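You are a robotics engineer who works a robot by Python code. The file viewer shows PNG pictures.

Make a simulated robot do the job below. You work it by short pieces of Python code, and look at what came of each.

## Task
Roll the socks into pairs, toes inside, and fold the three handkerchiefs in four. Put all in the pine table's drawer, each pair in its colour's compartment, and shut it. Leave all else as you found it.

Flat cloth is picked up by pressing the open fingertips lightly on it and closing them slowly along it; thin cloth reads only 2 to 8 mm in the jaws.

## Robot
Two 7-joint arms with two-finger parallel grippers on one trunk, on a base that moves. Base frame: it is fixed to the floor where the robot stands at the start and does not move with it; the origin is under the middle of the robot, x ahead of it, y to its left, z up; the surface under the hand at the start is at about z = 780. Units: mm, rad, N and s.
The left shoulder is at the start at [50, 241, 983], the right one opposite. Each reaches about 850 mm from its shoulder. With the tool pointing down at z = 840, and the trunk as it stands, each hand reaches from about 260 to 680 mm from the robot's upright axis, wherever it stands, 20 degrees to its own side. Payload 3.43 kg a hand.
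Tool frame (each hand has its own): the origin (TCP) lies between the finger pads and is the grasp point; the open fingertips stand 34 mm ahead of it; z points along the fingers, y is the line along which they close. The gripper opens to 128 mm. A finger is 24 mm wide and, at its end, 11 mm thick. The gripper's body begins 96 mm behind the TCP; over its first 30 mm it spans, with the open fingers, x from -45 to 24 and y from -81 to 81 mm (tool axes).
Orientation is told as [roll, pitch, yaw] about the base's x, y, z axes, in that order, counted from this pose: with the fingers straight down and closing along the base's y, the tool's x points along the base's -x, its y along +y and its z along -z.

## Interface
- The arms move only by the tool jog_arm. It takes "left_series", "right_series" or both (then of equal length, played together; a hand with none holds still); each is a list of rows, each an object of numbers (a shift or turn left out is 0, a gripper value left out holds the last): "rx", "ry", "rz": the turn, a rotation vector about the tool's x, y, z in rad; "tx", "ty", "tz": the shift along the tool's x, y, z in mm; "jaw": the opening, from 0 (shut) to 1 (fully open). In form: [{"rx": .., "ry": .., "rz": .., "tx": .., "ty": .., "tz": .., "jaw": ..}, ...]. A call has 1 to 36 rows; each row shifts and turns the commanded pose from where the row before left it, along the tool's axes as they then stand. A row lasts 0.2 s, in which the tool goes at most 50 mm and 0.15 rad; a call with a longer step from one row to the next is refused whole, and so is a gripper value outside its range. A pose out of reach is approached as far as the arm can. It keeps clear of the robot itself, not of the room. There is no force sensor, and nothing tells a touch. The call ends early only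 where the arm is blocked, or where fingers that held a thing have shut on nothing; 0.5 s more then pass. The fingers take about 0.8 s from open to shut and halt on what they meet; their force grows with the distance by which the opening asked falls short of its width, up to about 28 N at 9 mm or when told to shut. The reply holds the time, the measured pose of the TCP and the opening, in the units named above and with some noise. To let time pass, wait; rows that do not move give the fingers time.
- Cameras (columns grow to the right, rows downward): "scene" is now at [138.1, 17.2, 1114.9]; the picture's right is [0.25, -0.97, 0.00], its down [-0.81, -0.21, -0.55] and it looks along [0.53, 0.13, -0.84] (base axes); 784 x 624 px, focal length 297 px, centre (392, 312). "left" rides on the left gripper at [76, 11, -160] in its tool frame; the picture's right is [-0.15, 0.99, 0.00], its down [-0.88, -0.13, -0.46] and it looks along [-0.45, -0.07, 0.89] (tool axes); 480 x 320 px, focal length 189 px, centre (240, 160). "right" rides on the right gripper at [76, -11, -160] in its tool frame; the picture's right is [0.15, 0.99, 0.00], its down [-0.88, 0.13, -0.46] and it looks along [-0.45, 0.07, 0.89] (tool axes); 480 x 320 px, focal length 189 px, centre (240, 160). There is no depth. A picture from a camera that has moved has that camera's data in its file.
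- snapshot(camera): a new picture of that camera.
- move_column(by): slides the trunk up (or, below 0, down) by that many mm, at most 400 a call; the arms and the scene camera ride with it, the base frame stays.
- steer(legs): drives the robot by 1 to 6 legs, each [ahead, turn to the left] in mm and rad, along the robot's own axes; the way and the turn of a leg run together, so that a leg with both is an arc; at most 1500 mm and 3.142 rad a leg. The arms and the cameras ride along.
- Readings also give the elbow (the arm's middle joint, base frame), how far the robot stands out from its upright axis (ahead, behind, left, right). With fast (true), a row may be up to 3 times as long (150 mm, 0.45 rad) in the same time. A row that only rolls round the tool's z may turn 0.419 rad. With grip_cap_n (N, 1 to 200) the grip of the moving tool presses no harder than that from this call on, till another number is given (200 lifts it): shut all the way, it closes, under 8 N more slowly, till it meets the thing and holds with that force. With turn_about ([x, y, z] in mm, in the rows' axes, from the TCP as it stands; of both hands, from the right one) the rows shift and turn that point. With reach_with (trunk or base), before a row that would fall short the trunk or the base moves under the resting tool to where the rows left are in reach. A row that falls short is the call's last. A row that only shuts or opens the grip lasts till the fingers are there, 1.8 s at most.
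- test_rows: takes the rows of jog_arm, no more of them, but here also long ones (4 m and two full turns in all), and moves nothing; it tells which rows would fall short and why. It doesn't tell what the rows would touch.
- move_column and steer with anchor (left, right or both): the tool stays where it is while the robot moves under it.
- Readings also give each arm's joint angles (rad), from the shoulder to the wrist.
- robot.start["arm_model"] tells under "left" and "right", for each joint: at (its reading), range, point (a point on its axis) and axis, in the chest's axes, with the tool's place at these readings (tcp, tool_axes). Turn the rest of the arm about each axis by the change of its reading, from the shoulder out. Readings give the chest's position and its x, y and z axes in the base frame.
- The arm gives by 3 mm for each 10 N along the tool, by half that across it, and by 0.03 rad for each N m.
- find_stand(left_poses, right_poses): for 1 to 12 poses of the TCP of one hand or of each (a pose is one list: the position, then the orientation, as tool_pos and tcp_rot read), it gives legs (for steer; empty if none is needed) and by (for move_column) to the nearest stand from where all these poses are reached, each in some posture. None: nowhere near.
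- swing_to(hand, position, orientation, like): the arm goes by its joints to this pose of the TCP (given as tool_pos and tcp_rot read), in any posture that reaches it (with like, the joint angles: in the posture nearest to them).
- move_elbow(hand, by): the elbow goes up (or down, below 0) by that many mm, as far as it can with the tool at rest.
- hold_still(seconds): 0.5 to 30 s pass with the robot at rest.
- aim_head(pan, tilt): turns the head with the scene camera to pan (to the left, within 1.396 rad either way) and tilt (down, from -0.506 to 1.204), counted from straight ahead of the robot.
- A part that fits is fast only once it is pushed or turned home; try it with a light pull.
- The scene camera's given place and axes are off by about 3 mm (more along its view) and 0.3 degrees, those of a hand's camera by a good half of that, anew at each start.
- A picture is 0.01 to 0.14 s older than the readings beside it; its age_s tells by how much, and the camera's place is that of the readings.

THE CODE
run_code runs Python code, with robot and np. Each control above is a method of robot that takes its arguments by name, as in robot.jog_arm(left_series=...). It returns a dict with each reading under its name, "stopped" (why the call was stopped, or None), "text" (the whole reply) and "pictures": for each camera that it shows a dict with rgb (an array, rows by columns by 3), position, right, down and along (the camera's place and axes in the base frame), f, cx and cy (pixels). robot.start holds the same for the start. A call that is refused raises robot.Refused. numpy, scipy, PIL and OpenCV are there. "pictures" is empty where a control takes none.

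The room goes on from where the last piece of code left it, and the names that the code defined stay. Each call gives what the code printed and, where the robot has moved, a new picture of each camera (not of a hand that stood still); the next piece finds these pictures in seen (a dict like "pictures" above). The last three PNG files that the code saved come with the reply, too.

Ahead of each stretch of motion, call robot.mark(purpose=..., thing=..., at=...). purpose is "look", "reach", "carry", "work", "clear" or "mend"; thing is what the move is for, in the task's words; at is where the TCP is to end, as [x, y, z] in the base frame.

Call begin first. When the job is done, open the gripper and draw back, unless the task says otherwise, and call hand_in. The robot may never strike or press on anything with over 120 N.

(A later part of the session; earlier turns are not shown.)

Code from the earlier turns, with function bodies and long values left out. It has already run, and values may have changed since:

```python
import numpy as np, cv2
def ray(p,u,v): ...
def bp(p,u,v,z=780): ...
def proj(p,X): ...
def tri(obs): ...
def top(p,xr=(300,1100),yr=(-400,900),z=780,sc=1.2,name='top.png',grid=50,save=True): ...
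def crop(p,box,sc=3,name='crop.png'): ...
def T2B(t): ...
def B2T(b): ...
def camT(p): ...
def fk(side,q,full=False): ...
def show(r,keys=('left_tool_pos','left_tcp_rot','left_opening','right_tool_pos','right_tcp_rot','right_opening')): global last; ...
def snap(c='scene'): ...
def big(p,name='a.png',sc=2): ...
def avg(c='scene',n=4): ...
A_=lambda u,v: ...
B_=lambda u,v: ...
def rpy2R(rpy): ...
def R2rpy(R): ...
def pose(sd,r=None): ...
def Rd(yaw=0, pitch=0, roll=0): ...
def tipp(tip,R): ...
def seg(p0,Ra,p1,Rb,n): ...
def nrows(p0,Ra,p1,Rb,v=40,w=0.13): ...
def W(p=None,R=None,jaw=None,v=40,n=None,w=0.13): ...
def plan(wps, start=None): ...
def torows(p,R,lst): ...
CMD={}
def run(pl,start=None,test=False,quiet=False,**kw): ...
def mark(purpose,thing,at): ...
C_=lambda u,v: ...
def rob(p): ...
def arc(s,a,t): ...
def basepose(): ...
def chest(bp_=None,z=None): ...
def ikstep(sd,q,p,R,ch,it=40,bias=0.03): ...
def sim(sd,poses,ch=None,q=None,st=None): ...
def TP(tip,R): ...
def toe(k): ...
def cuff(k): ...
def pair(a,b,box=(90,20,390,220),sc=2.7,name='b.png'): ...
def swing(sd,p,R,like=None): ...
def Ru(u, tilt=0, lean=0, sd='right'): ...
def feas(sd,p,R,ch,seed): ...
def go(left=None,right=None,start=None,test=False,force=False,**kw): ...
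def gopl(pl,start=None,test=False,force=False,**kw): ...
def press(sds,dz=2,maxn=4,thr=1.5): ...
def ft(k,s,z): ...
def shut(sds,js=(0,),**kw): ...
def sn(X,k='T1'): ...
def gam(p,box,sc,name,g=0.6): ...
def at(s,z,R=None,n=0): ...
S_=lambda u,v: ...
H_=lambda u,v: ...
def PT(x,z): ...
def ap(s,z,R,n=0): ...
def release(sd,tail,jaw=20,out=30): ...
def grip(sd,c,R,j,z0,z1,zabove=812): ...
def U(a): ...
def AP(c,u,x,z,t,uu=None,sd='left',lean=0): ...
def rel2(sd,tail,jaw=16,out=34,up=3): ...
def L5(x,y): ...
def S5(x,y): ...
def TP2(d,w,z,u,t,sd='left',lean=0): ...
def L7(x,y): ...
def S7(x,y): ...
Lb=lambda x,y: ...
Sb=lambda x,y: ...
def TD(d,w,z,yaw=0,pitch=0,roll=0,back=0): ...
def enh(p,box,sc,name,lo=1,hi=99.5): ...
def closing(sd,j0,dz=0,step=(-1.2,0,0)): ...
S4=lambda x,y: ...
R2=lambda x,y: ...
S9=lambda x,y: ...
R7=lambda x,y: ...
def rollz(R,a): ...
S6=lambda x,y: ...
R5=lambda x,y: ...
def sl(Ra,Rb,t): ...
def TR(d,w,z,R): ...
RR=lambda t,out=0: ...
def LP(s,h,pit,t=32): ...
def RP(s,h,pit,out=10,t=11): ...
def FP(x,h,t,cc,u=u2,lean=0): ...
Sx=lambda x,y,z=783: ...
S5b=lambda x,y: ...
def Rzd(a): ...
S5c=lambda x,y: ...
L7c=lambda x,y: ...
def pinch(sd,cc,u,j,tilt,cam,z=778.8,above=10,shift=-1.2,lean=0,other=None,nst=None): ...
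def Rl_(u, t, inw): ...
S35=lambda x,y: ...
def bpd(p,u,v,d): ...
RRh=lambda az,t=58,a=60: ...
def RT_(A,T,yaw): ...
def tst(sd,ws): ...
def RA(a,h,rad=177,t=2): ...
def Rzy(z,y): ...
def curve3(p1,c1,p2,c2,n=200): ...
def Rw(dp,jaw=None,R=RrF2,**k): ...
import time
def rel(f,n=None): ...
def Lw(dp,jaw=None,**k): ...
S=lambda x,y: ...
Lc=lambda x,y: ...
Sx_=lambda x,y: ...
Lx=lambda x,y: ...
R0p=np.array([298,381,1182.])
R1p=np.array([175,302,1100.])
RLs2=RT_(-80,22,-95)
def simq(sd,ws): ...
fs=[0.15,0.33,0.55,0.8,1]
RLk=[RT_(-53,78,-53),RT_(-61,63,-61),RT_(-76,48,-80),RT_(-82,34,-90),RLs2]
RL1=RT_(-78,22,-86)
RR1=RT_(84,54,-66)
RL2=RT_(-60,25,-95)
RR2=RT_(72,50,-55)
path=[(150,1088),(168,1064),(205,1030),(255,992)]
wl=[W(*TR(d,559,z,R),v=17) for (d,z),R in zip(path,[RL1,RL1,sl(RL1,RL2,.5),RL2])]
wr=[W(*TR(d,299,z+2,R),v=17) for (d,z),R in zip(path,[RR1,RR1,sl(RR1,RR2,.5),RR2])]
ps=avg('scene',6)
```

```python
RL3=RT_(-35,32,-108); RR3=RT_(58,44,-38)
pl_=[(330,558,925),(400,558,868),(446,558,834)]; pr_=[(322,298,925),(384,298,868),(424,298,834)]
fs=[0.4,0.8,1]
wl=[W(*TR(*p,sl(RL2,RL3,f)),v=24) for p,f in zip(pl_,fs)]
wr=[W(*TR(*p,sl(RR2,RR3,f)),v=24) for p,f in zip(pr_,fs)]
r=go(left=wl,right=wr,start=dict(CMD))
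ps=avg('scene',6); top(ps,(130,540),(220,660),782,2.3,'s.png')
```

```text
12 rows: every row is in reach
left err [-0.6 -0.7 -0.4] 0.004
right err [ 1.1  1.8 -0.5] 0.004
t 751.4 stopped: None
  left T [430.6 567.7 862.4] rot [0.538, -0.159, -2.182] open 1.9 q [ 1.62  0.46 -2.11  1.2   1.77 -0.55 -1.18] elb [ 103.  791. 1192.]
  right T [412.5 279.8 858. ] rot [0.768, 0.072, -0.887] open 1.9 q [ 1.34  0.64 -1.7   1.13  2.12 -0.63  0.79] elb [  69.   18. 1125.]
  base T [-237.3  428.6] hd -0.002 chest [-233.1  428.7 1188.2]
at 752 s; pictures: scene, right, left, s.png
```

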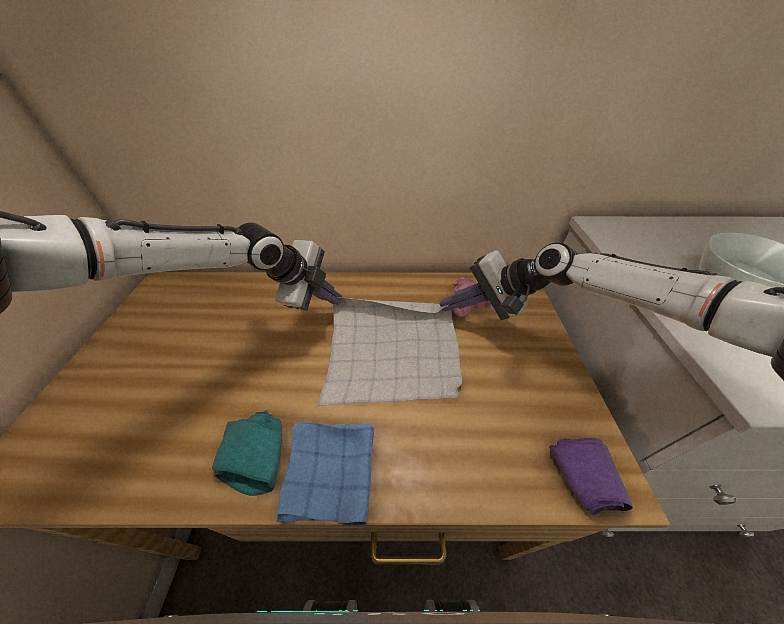

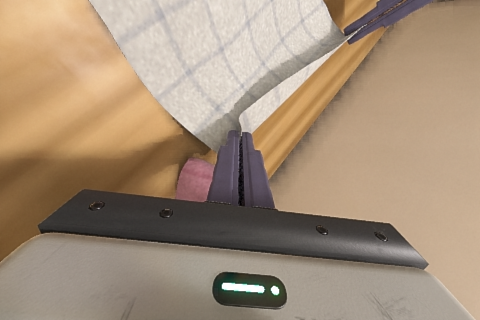

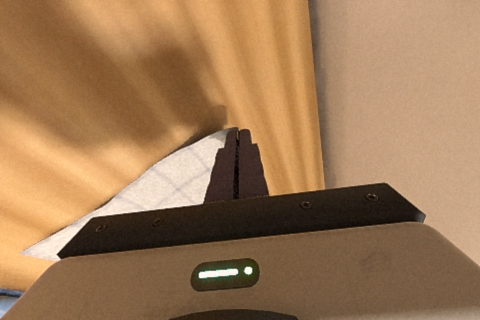

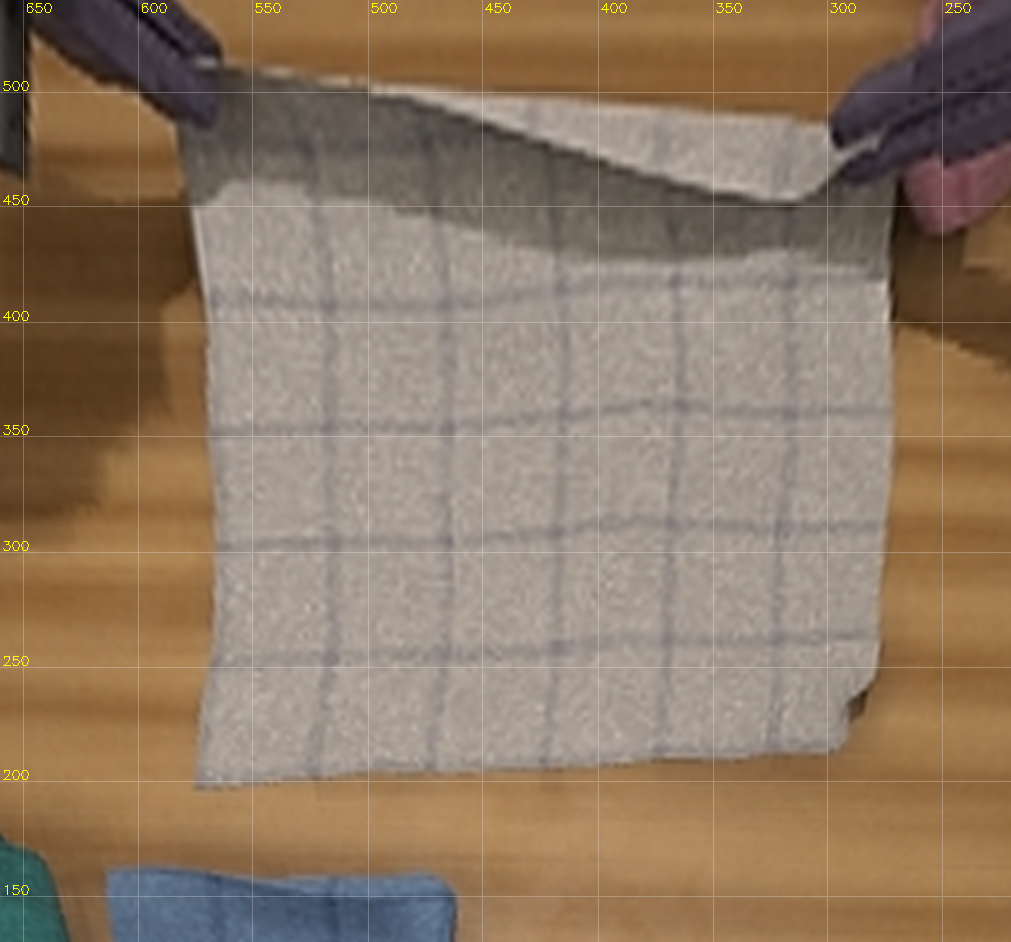

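```python
RL4=RT_(-32,43,-118); RR4=RT_(62,43,-28)
pl_=[(420,558,858),(358,559,890),(295,560,872),(245,560,826),(219,560,796)]; pr_=[(412,298,858),(368,300,888),(310,301,872),(262,302,826),(236,302,796)]
fs=[0.2,0.5,0.8,1,1]; vs=[20,22,22,22,12]
wl=[W(*TR(*p,sl(RL3,RL4,f)),v=v) for p,f,v in zip(pl_,fs,vs)]
wr=[W(*TR(*p,sl(RR3,RR4,f)),v=v) for p,f,v in zip(pr_,fs,vs)]
mark('work','white handkerchief',(199,572,821))
r=go(left=wl,right=wr,start=dict(CMD))
ps=avg('scene',6); pl=avg('left',3); pr=avg('right',3); top(ps,(140,440),(230,650),782,2.4,'s.png'); enh(pl,(150,30,340,200),5,'l.png'); enh(pr,(150,30,340,200),5,'r.png')
```

```text
18 rows: every row is in reach
left err [-0.1 -0.5  0. ] 0.006
right err [ 1.   1.  -0.7] 0.006
t 755.6 stopped: None
  left T [199.2 571.8 820.9] rot [0.754, -0.051, -2.337] open 1.9 q [ 1.33  0.98 -2.07  2.2   0.16 -0.74 -0.13] elb [-1.000e+00  9.160e+02  1.134e+03]
  right T [226.2 282.5 820.2] rot [0.752, 0.003, -0.74] open 1.9 q [ 1.46  0.98 -2.1   1.88  1.53 -0.26  1.27] elb [  -0.  -61. 1158.]
  base T [-237.3  428.6] hd -0.002 chest [-233.   428.6 1188.2]
at 756 s; pictures: scene, right, left, s.png, l.png, r.png
```

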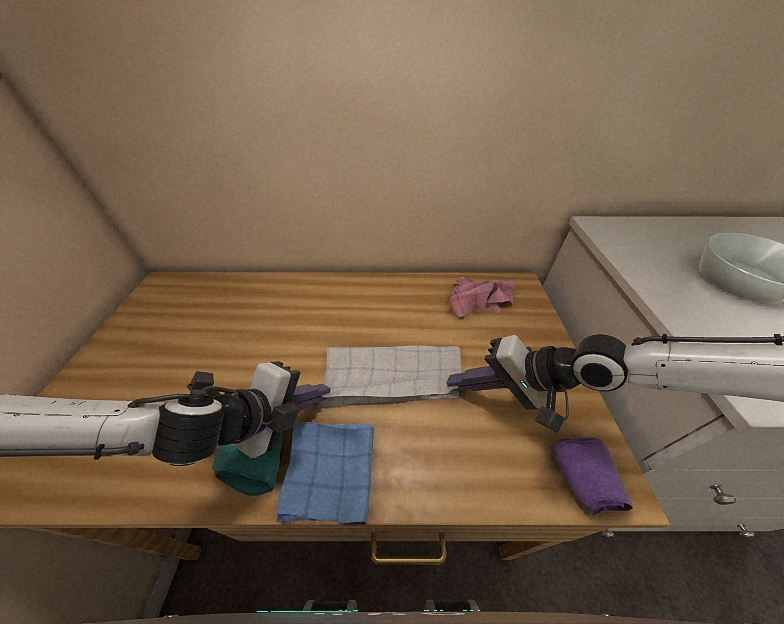

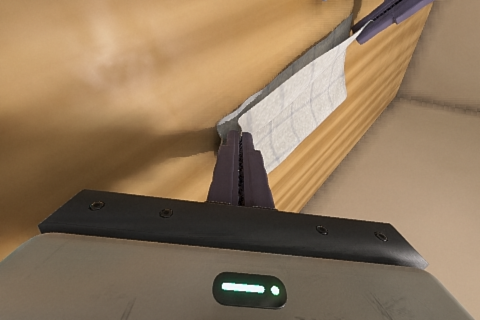

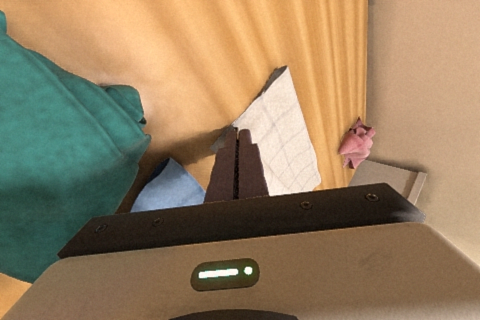

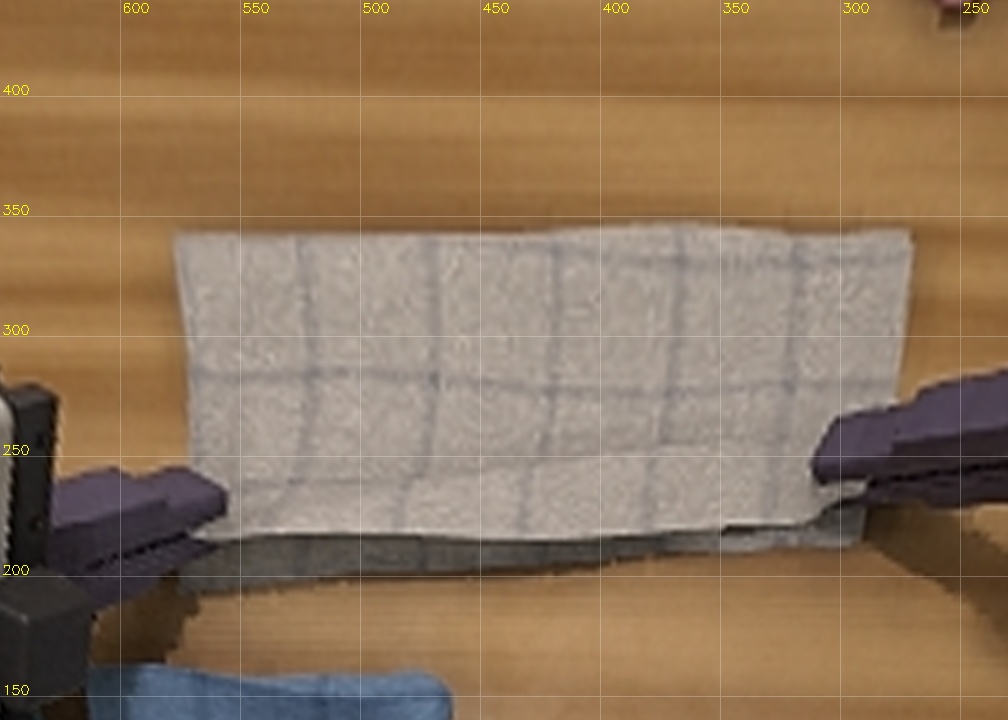

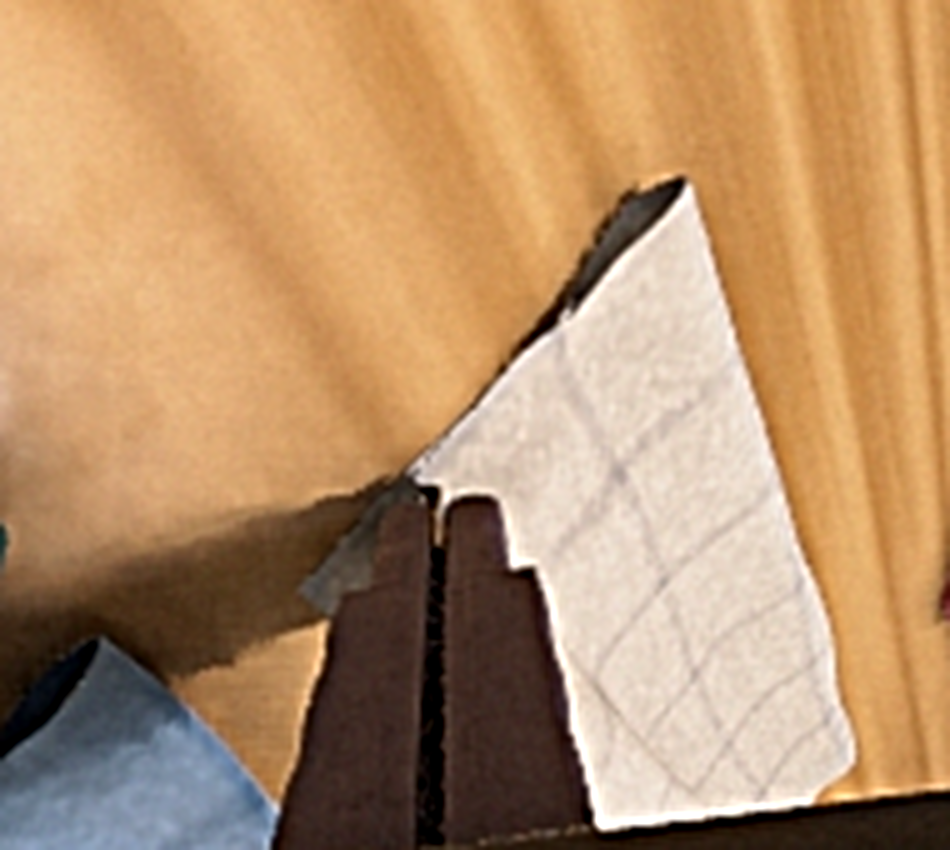

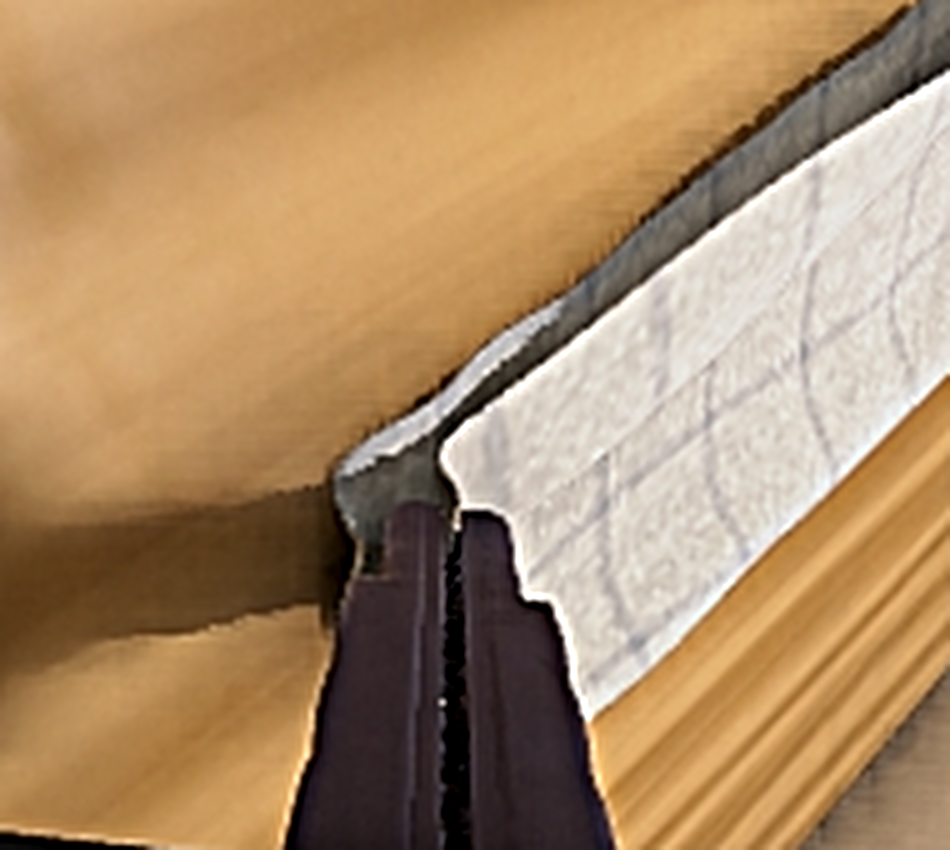

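```python
import time
ps=avg('scene',4)
top(ps,(-20,640),(0,760),781,1.4,'top.png')
pl=snap('left'); pr=snap('right')
big(pl,'l.png',2); big(pr,'r.png',2)
```

```text
at 756 s; pictures: top.png, l.png, r.png
```

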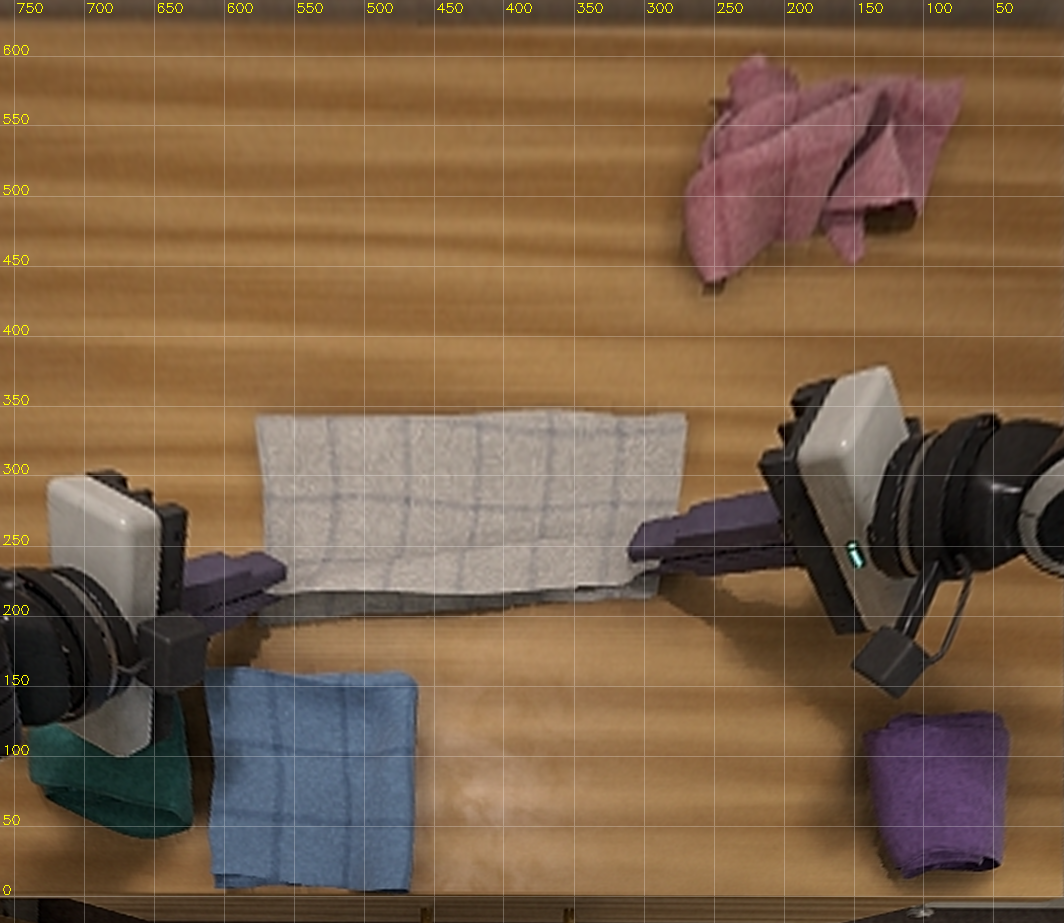

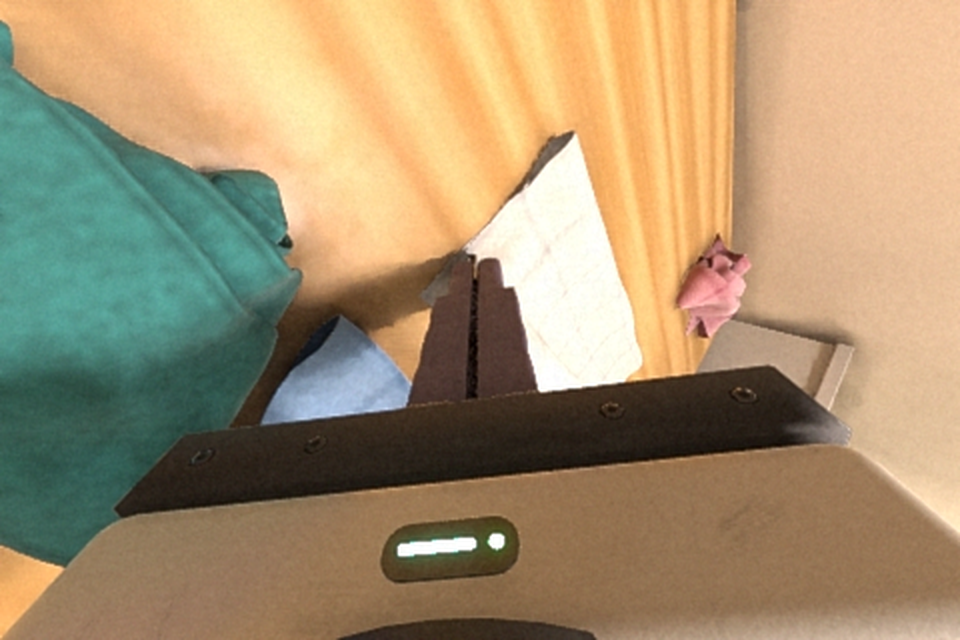

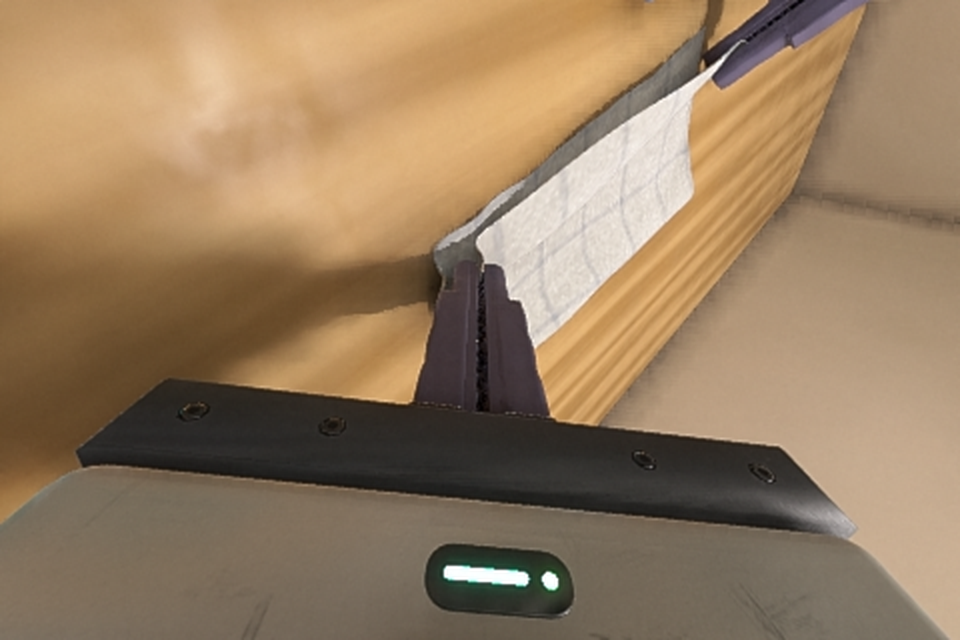

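```python
RL4=CMD['left'][1]; RR4=CMD['right'][1]
def hb(R): 
    a=-R[:,2].copy(); a[2]=0; return a/np.linalg.norm(a)
def relws(tip,R,j=13):
    tip=np.array(tip,float); b=hb(R)
    return [W(tipp(tip,R),R,0,v=6), W(tipp(tip+[0,0,1.5],R),R,j,n=1), W(tipp(tip+[0,0,3],R),R,j,n=1), W(tipp(tip+b*1.5+[0,0,3],R),R,j,n=1),W(tipp(tip+b*3+[0,0,3],R),R,j,n=1),
            W(tipp(tip+b*16+[0,0,4],R),R,j,n=2), W(tipp(tip+b*34+[0,0,14],R),R,j,n=2)]
RLm=Rd(180,0,0); RRm=Rd(0,20,0)
wl=relws((211,561,796),RL4); wr=relws((234,301,796),RR4)
wl+=[W(*TR(205,570,845,sl(RL4,RLm,0.25)),jaw=30,v=30), W(*TR(290,490,850,sl(RL4,RLm,0.75)),jaw=56,v=35), W(*TR(320,425,822,RLm),jaw=56,v=30)]
wr+=[W(*TR(215,285,845,sl(RR4,RRm,0.25)),jaw=30,v=30), W(*TR(212,370,850,sl(RR4,RRm,0.75)),jaw=56,v=35), W(*TR(222,426,822,RRm),jaw=56,v=30)]
r=go(left=wl,right=wr,start=dict(CMD),test=True); print(r['text'])
print(simq('left',wl[-4:])); print(simq('right',wr[-4:]))
```

```text
21 rows: every row is in reach
every row is in reach
[ 1.58616673 -0.05152298 -2.01638568  0.89376237  1.87443672 -1.23780388
 -2.24941076]
[ 1.63319582  0.17206436 -1.99987052  1.80627002  1.15678799 -1.19553194
  1.77446786]
at 756 s; pictures: scene
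```

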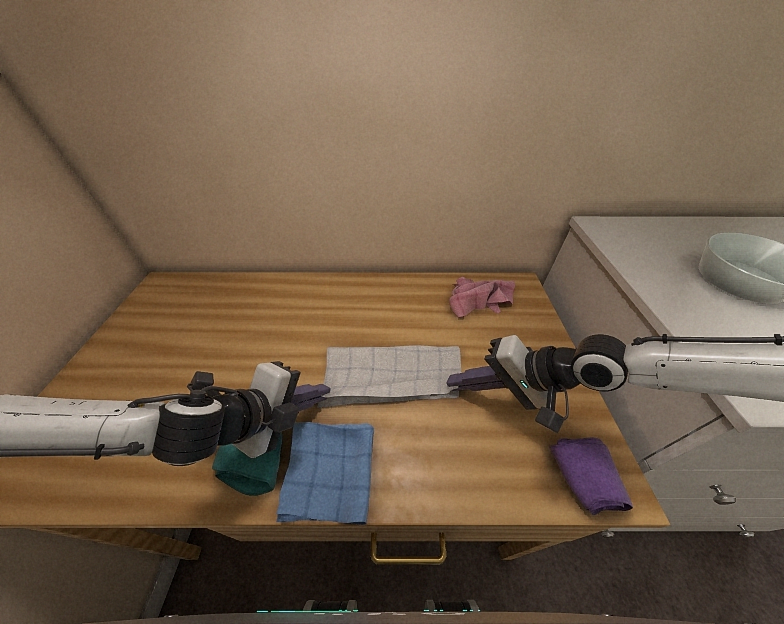

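```python
mark('clear','white handkerchief',[205,570,870])
r=go(left=wl[:8],right=wr[:8],start=dict(CMD))
ps=avg('scene',4)
top(ps,(140,400),(220,640),783,2.4,'top.png')
```

```text
13 rows: every row is in reach
left err [-0.3  0.1  0.1] 0.008
right err [ 1.4  0.3 -1. ] 0.007
t 758.7 stopped: None
  left T [190.6 582.1 873.6] rot [0.574, 0.033, -2.594] open 29.8 q [ 1.7   1.   -2.17  2.25  0.83 -0.71 -0.77] elb [-1.000e+00  9.210e+02  1.199e+03]
  right T [206.  269.3 872.2] rot [0.588, -0.122, -0.648] open 29.8 q [ 1.67  1.04 -2.11  2.09  1.3  -0.55  1.48] elb [ -14.  -73. 1193.]
  base T [-237.3  428.6] hd -0.002 chest [-233.   428.7 1187.2]
at 759 s; pictures: scene, right, left, top.png
```

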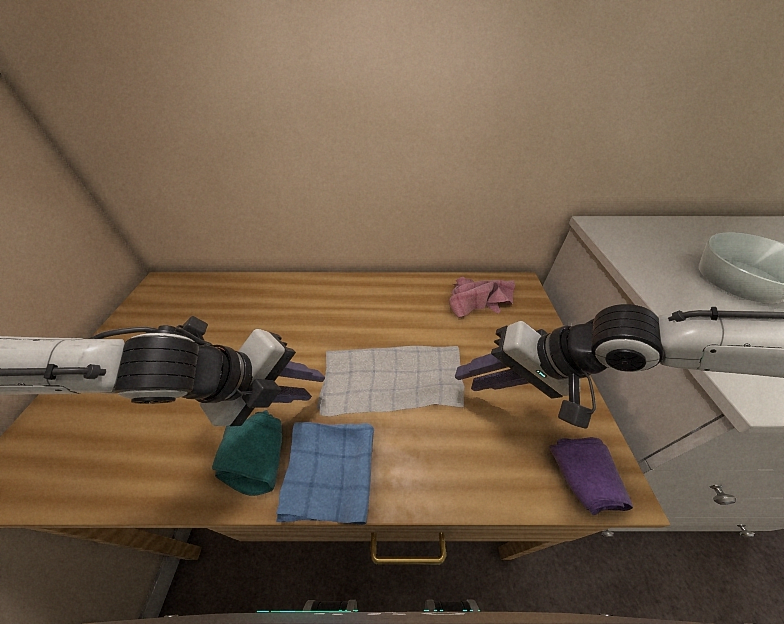

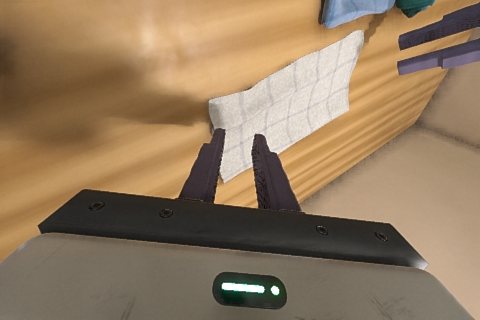

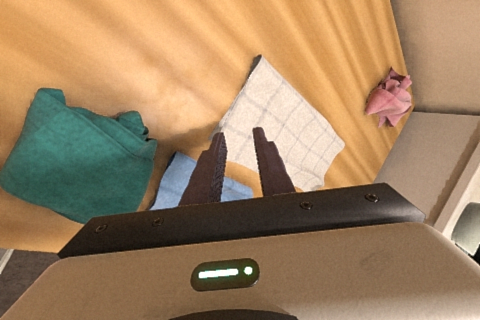

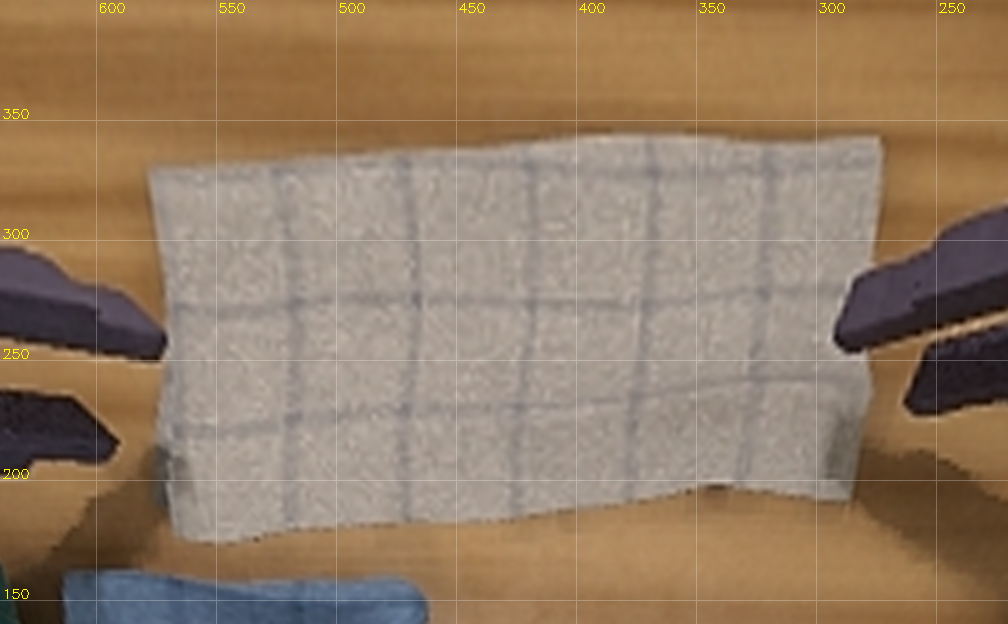

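```python
wl=[W(*TR(285,490,850,sl(RL4,RLm,0.75)),jaw=56,v=35), W(*TR(314,430,822,RLm),jaw=56,v=30), W(*TR(316,425,800,RLm),jaw=56,v=15)]
wr=[W(*TR(218,370,850,sl(RR4,RRm,0.75)),jaw=56,v=35), W(*TR(228,422,826,RRm),jaw=56,v=30), W(*TR(230,426,804,RRm),jaw=56,v=15)]
mark('reach','white handkerchief',[316,425,815])
r=go(left=wl,right=wr,start=dict(CMD))
pl=snap('left'); pr=snap('right')
big(pl,'l.png',2); big(pr,'r.png',2)
```

```text
10 rows: every row is in reach
left err [-1.2 -0.5 -0.3] 0.005
right err [ 1.   1.3 -0.8] 0.007
t 761.3 stopped: None
  left T [314.8 424.5 833.7] rot [0.002, -0.002, 2.889] open 55.8 q [ 1.56 -0.05 -2.05  0.9   1.88 -1.19 -2.24] elb [ 126.  634. 1175.]
  right T [219.3 427.3 835.1] rot [0.0, -0.352, -0.25] open 55.8 q [ 1.65  0.13 -2.08  1.75  1.16 -1.11  1.78] elb [ 125.  163. 1202.]
  base T [-237.3  428.6] hd -0.002 chest [-233.   428.6 1187.5]
at 761 s; pictures: scene, right, left, l.png, r.png
```

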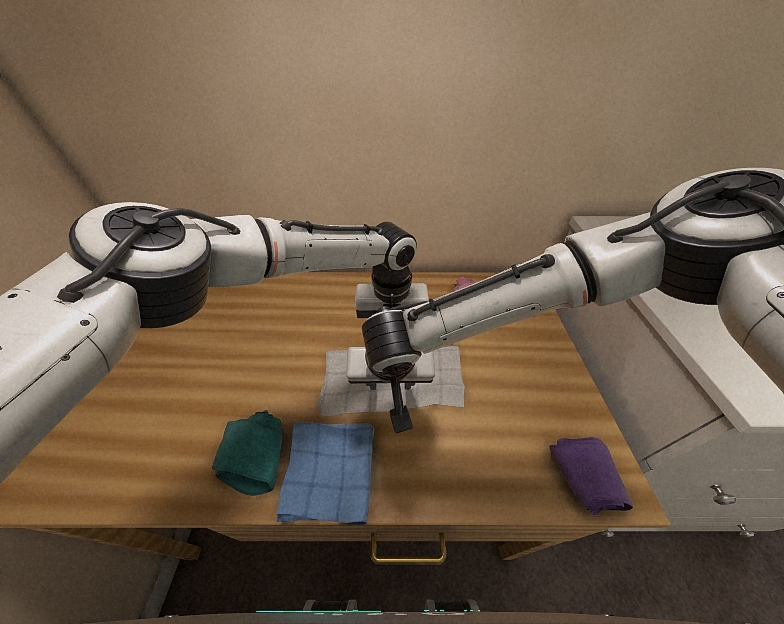

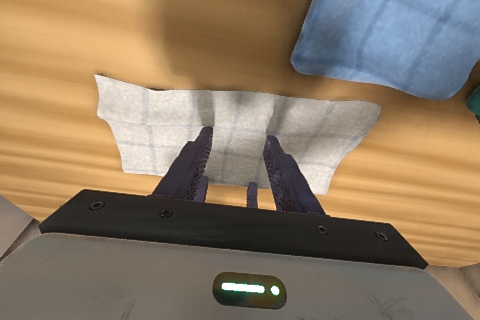

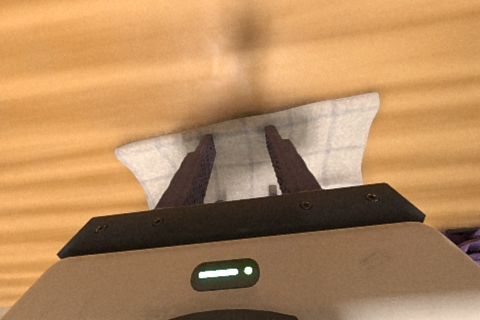

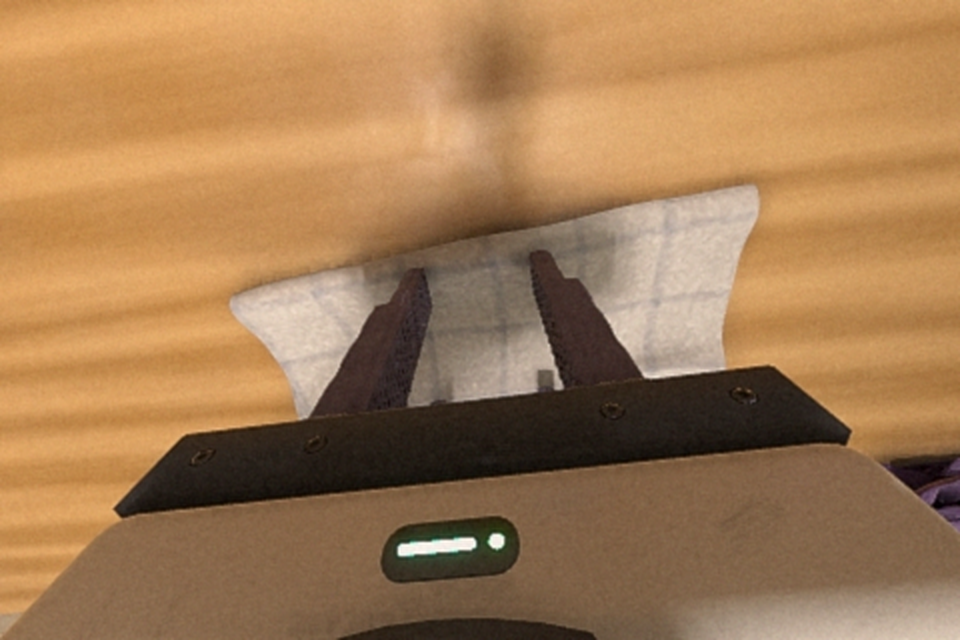

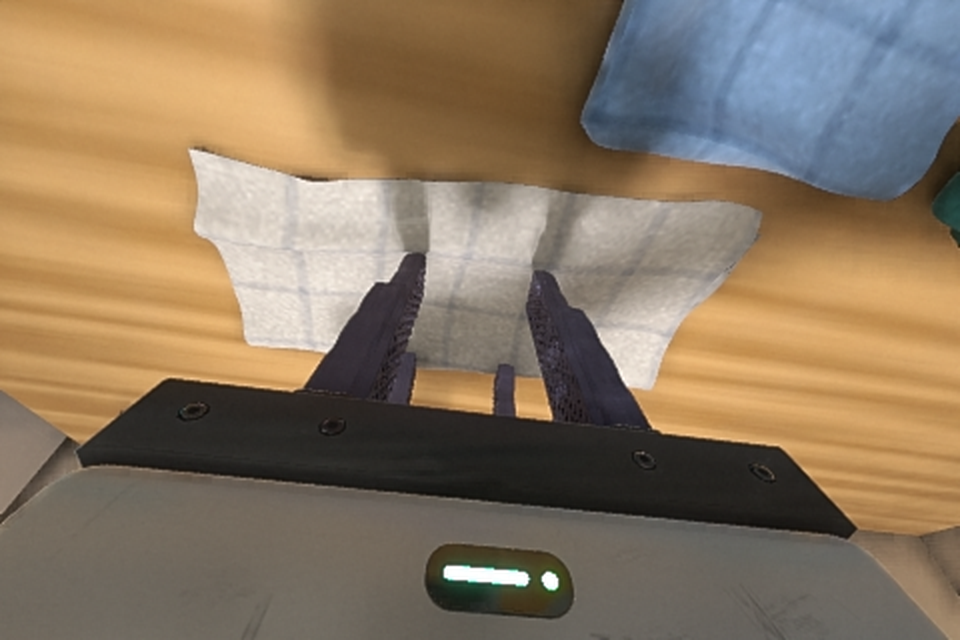

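```python
def midpinch(R,d,w,z,j,sh=-1.2,n=8):
    js=list(np.linspace(j,0,n+1)[1:])+[0,0]
    ws=[W(*TR(d,w,z+7,R),jaw=j,v=10),W(*TR(d,w,z,R),v=5),W(*TR(d,w+sh,z-0.1,R),jaw=j,n=1)]
    ws+=[W(*TR(d,w+sh*(i+2),z-0.2,R),jaw=jj,n=1) for i,jj in enumerate(js)]
    return ws
wl=midpinch(RLm,317,425.5,780.6,56); wr=midpinch(RRm,229,425,785.2,56)
mark('work','white handkerchief',[317,412,815])
r=go(left=wl,right=wr,start=dict(CMD))
pl=snap('left'); pr=snap('right')
big(pl,'l.png',2); big(pr,'r.png',2)
```

```text
15 rows: every row is in reach
left err [-2.  -0.4  2.2] 0.006
right err [2.5 1.6 1.6] 0.014
t 764.8 stopped: None
  left T [315.  411.9 816.6] rot [0.004, -0.004, 2.887] open 3.2 q [ 1.5  -0.11 -2.04  0.8   1.86 -1.2  -2.26] elb [ 123.  617. 1157.]
  right T [219.9 413.4 818.5] rot [0.007, -0.358, -0.251] open 2.4 q [ 1.61  0.17 -2.1   1.76  1.1  -1.08  1.79] elb [ 125.  152. 1191.]
  base T [-237.3  428.6] hd -0.002 chest [-233.8  428.6 1187.5]
at 765 s; pictures: scene, right, left, l.png, r.png
```

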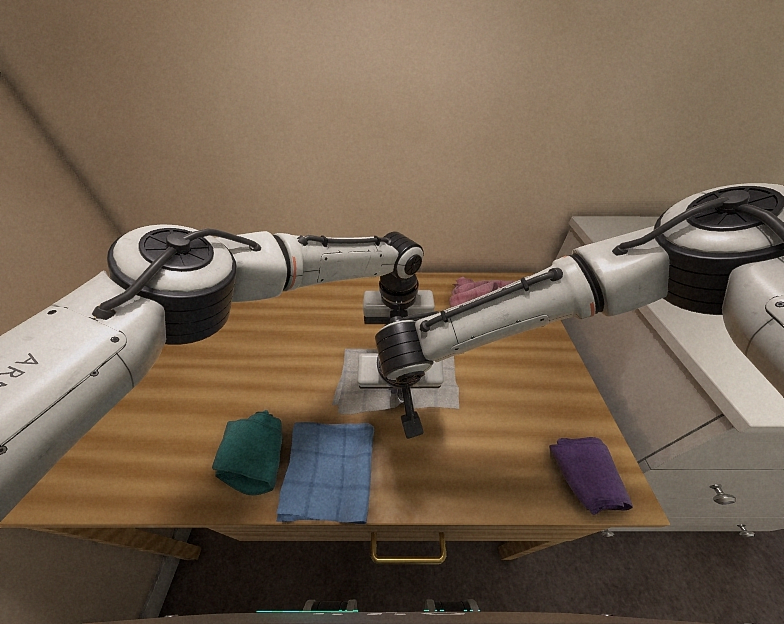

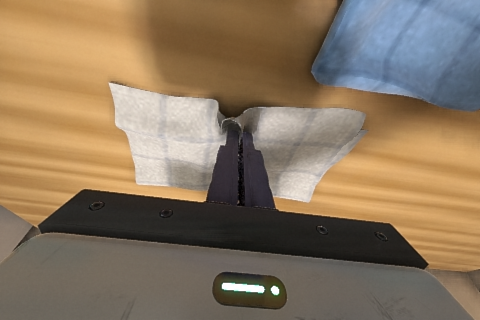

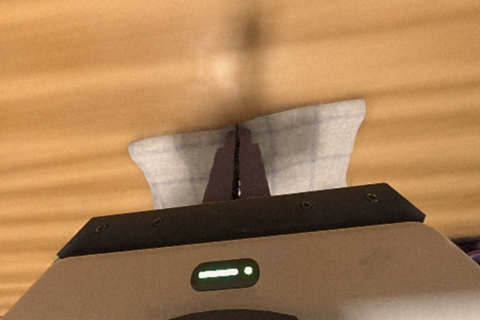

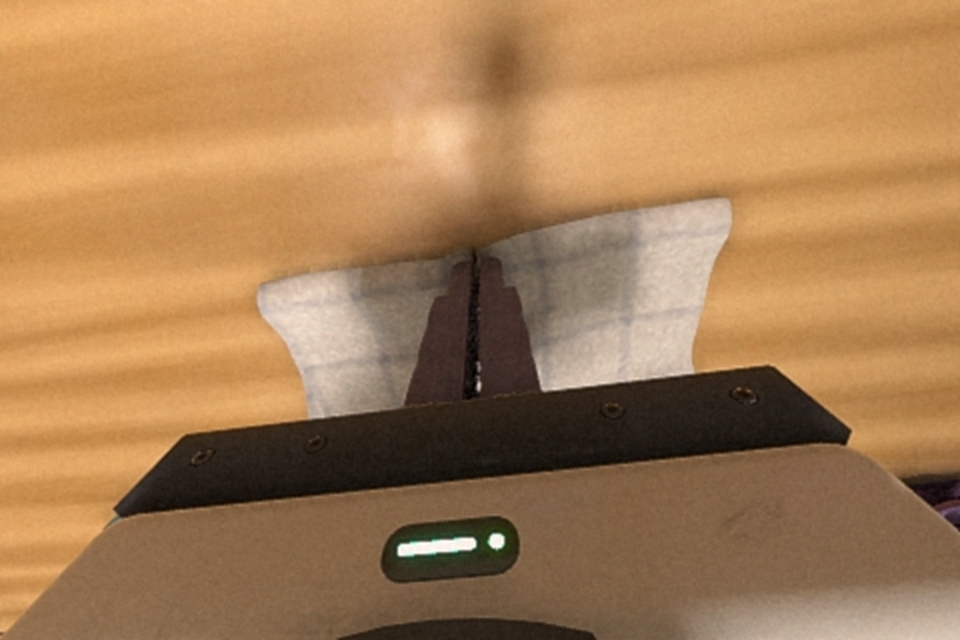

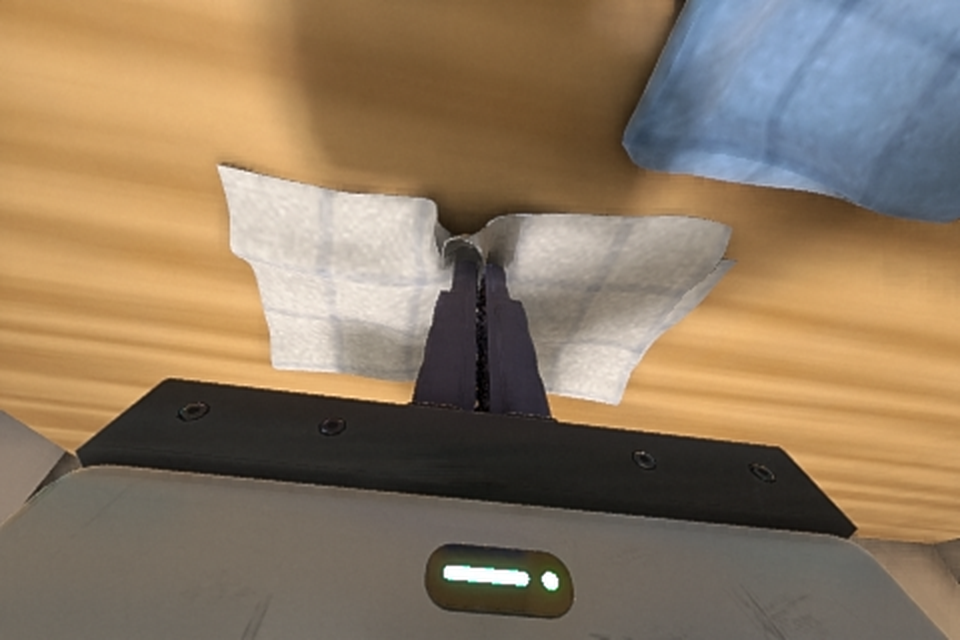

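```python
pr=avg('right',5)
gam(pr,(195,85,275,145),12,'r.png',0.8)
top(pr,(140,360),(240,600),783,2.6,'top.png')
```

```text
at 765 s; pictures: r.png, top.png
```

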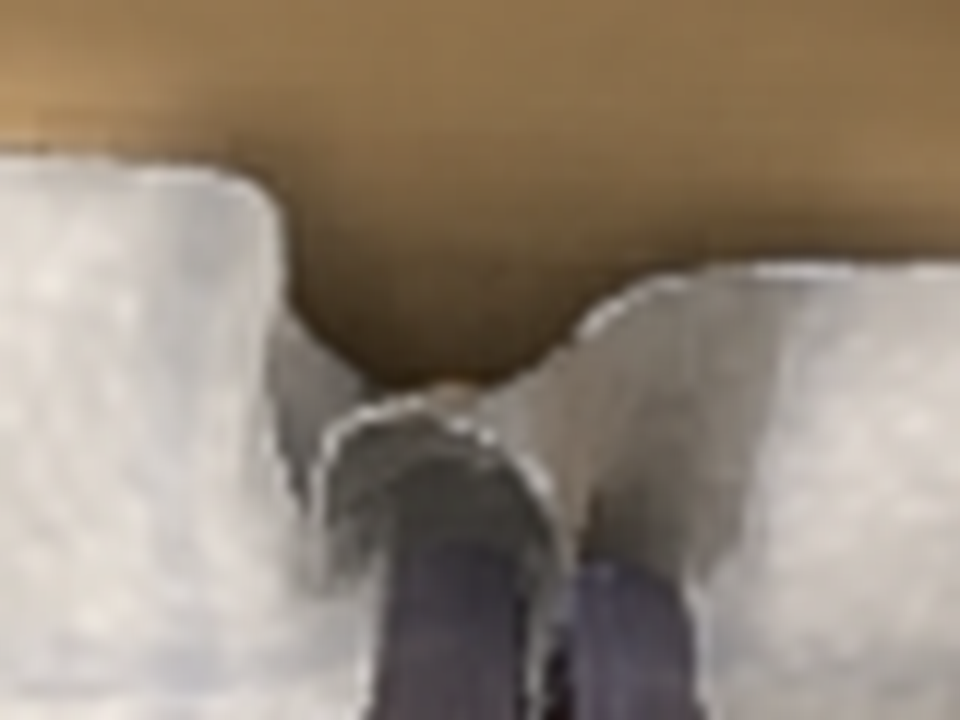

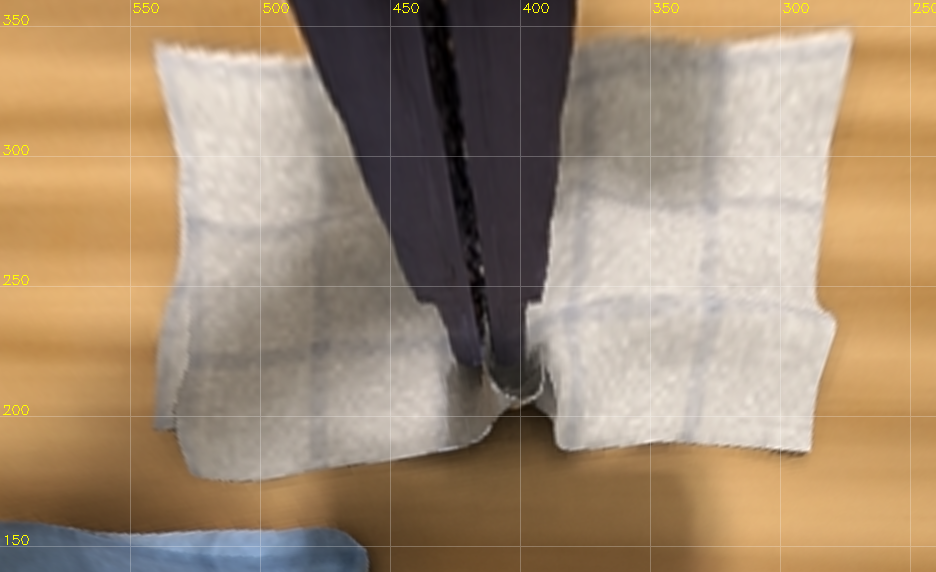

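```python
ps=avg('scene',4)
top(ps,(140,400),(220,640),783,2.4,'top.png')
pl=avg('left',4)
top(pl,(140,400),(220,640),783,2.4,'l.png')
```

```text
at 765 s; pictures: top.png, l.png
```

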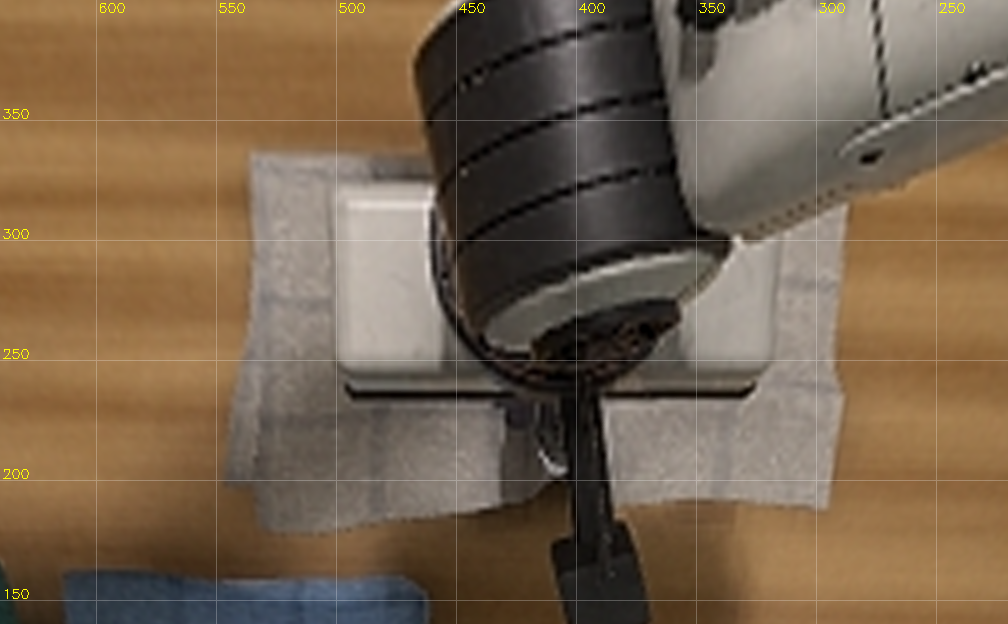

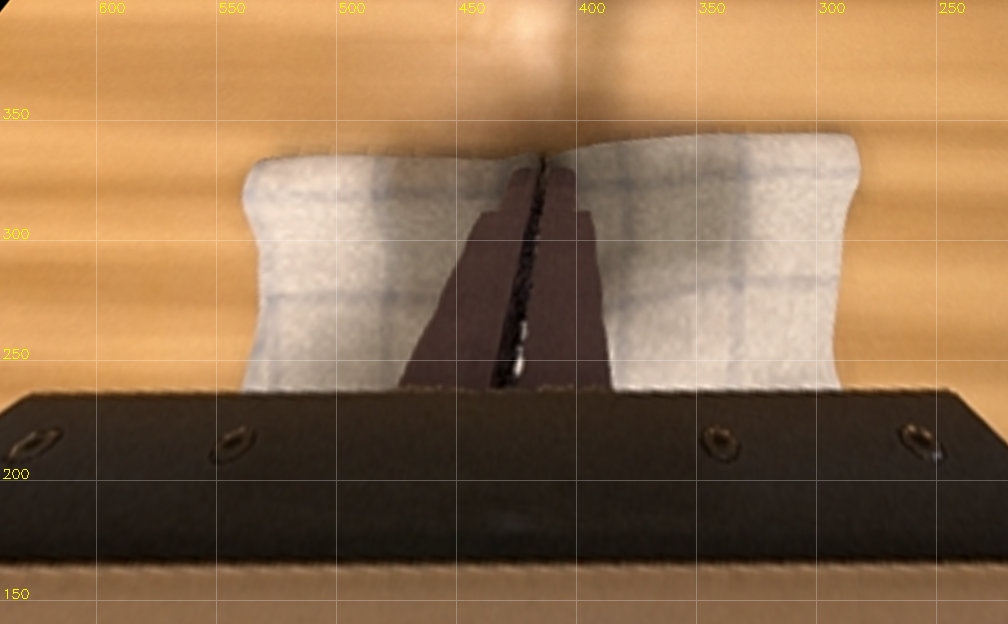

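```python
wl=[W(*TR(317,412,790,RLm),v=6),W(*TR(315,410,835,RLm),v=14)]
wr=[W(*TR(229,412,794,RRm),v=6),W(*TR(227,410,839,RRm),v=14)]
mark('work','white handkerchief',[315,410,870])
r=go(left=wl,right=wr,start=dict(CMD))
pl=avg('left',2); pr=avg('right',3)
big(pl,'l.png',2); big(pr,'r.png',2)
```

```text
6 rows: every row is in reach
left err [-2.3 -0.6 -0.7] 0.008
right err [ 1.1  0.6 -0.7] 0.009
t 766.4 stopped: None
  left T [312.7 409.4 868.3] rot [0.005, -0.005, 2.888] open 3.2 q [ 1.62 -0.07 -2.02  0.91  1.91 -1.25 -2.22] elb [ 125.  628. 1193.]
  right T [216.5 410.6 870.2] rot [0.003, -0.354, -0.251] open 2.4 q [ 1.72  0.2  -2.05  1.84  1.21 -1.14  1.76] elb [ 121.  141. 1225.]
  base T [-237.3  428.6] hd -0.002 chest [-233.2  428.7 1187.6]
at 766 s; pictures: scene, right, left, l.png, r.png
```

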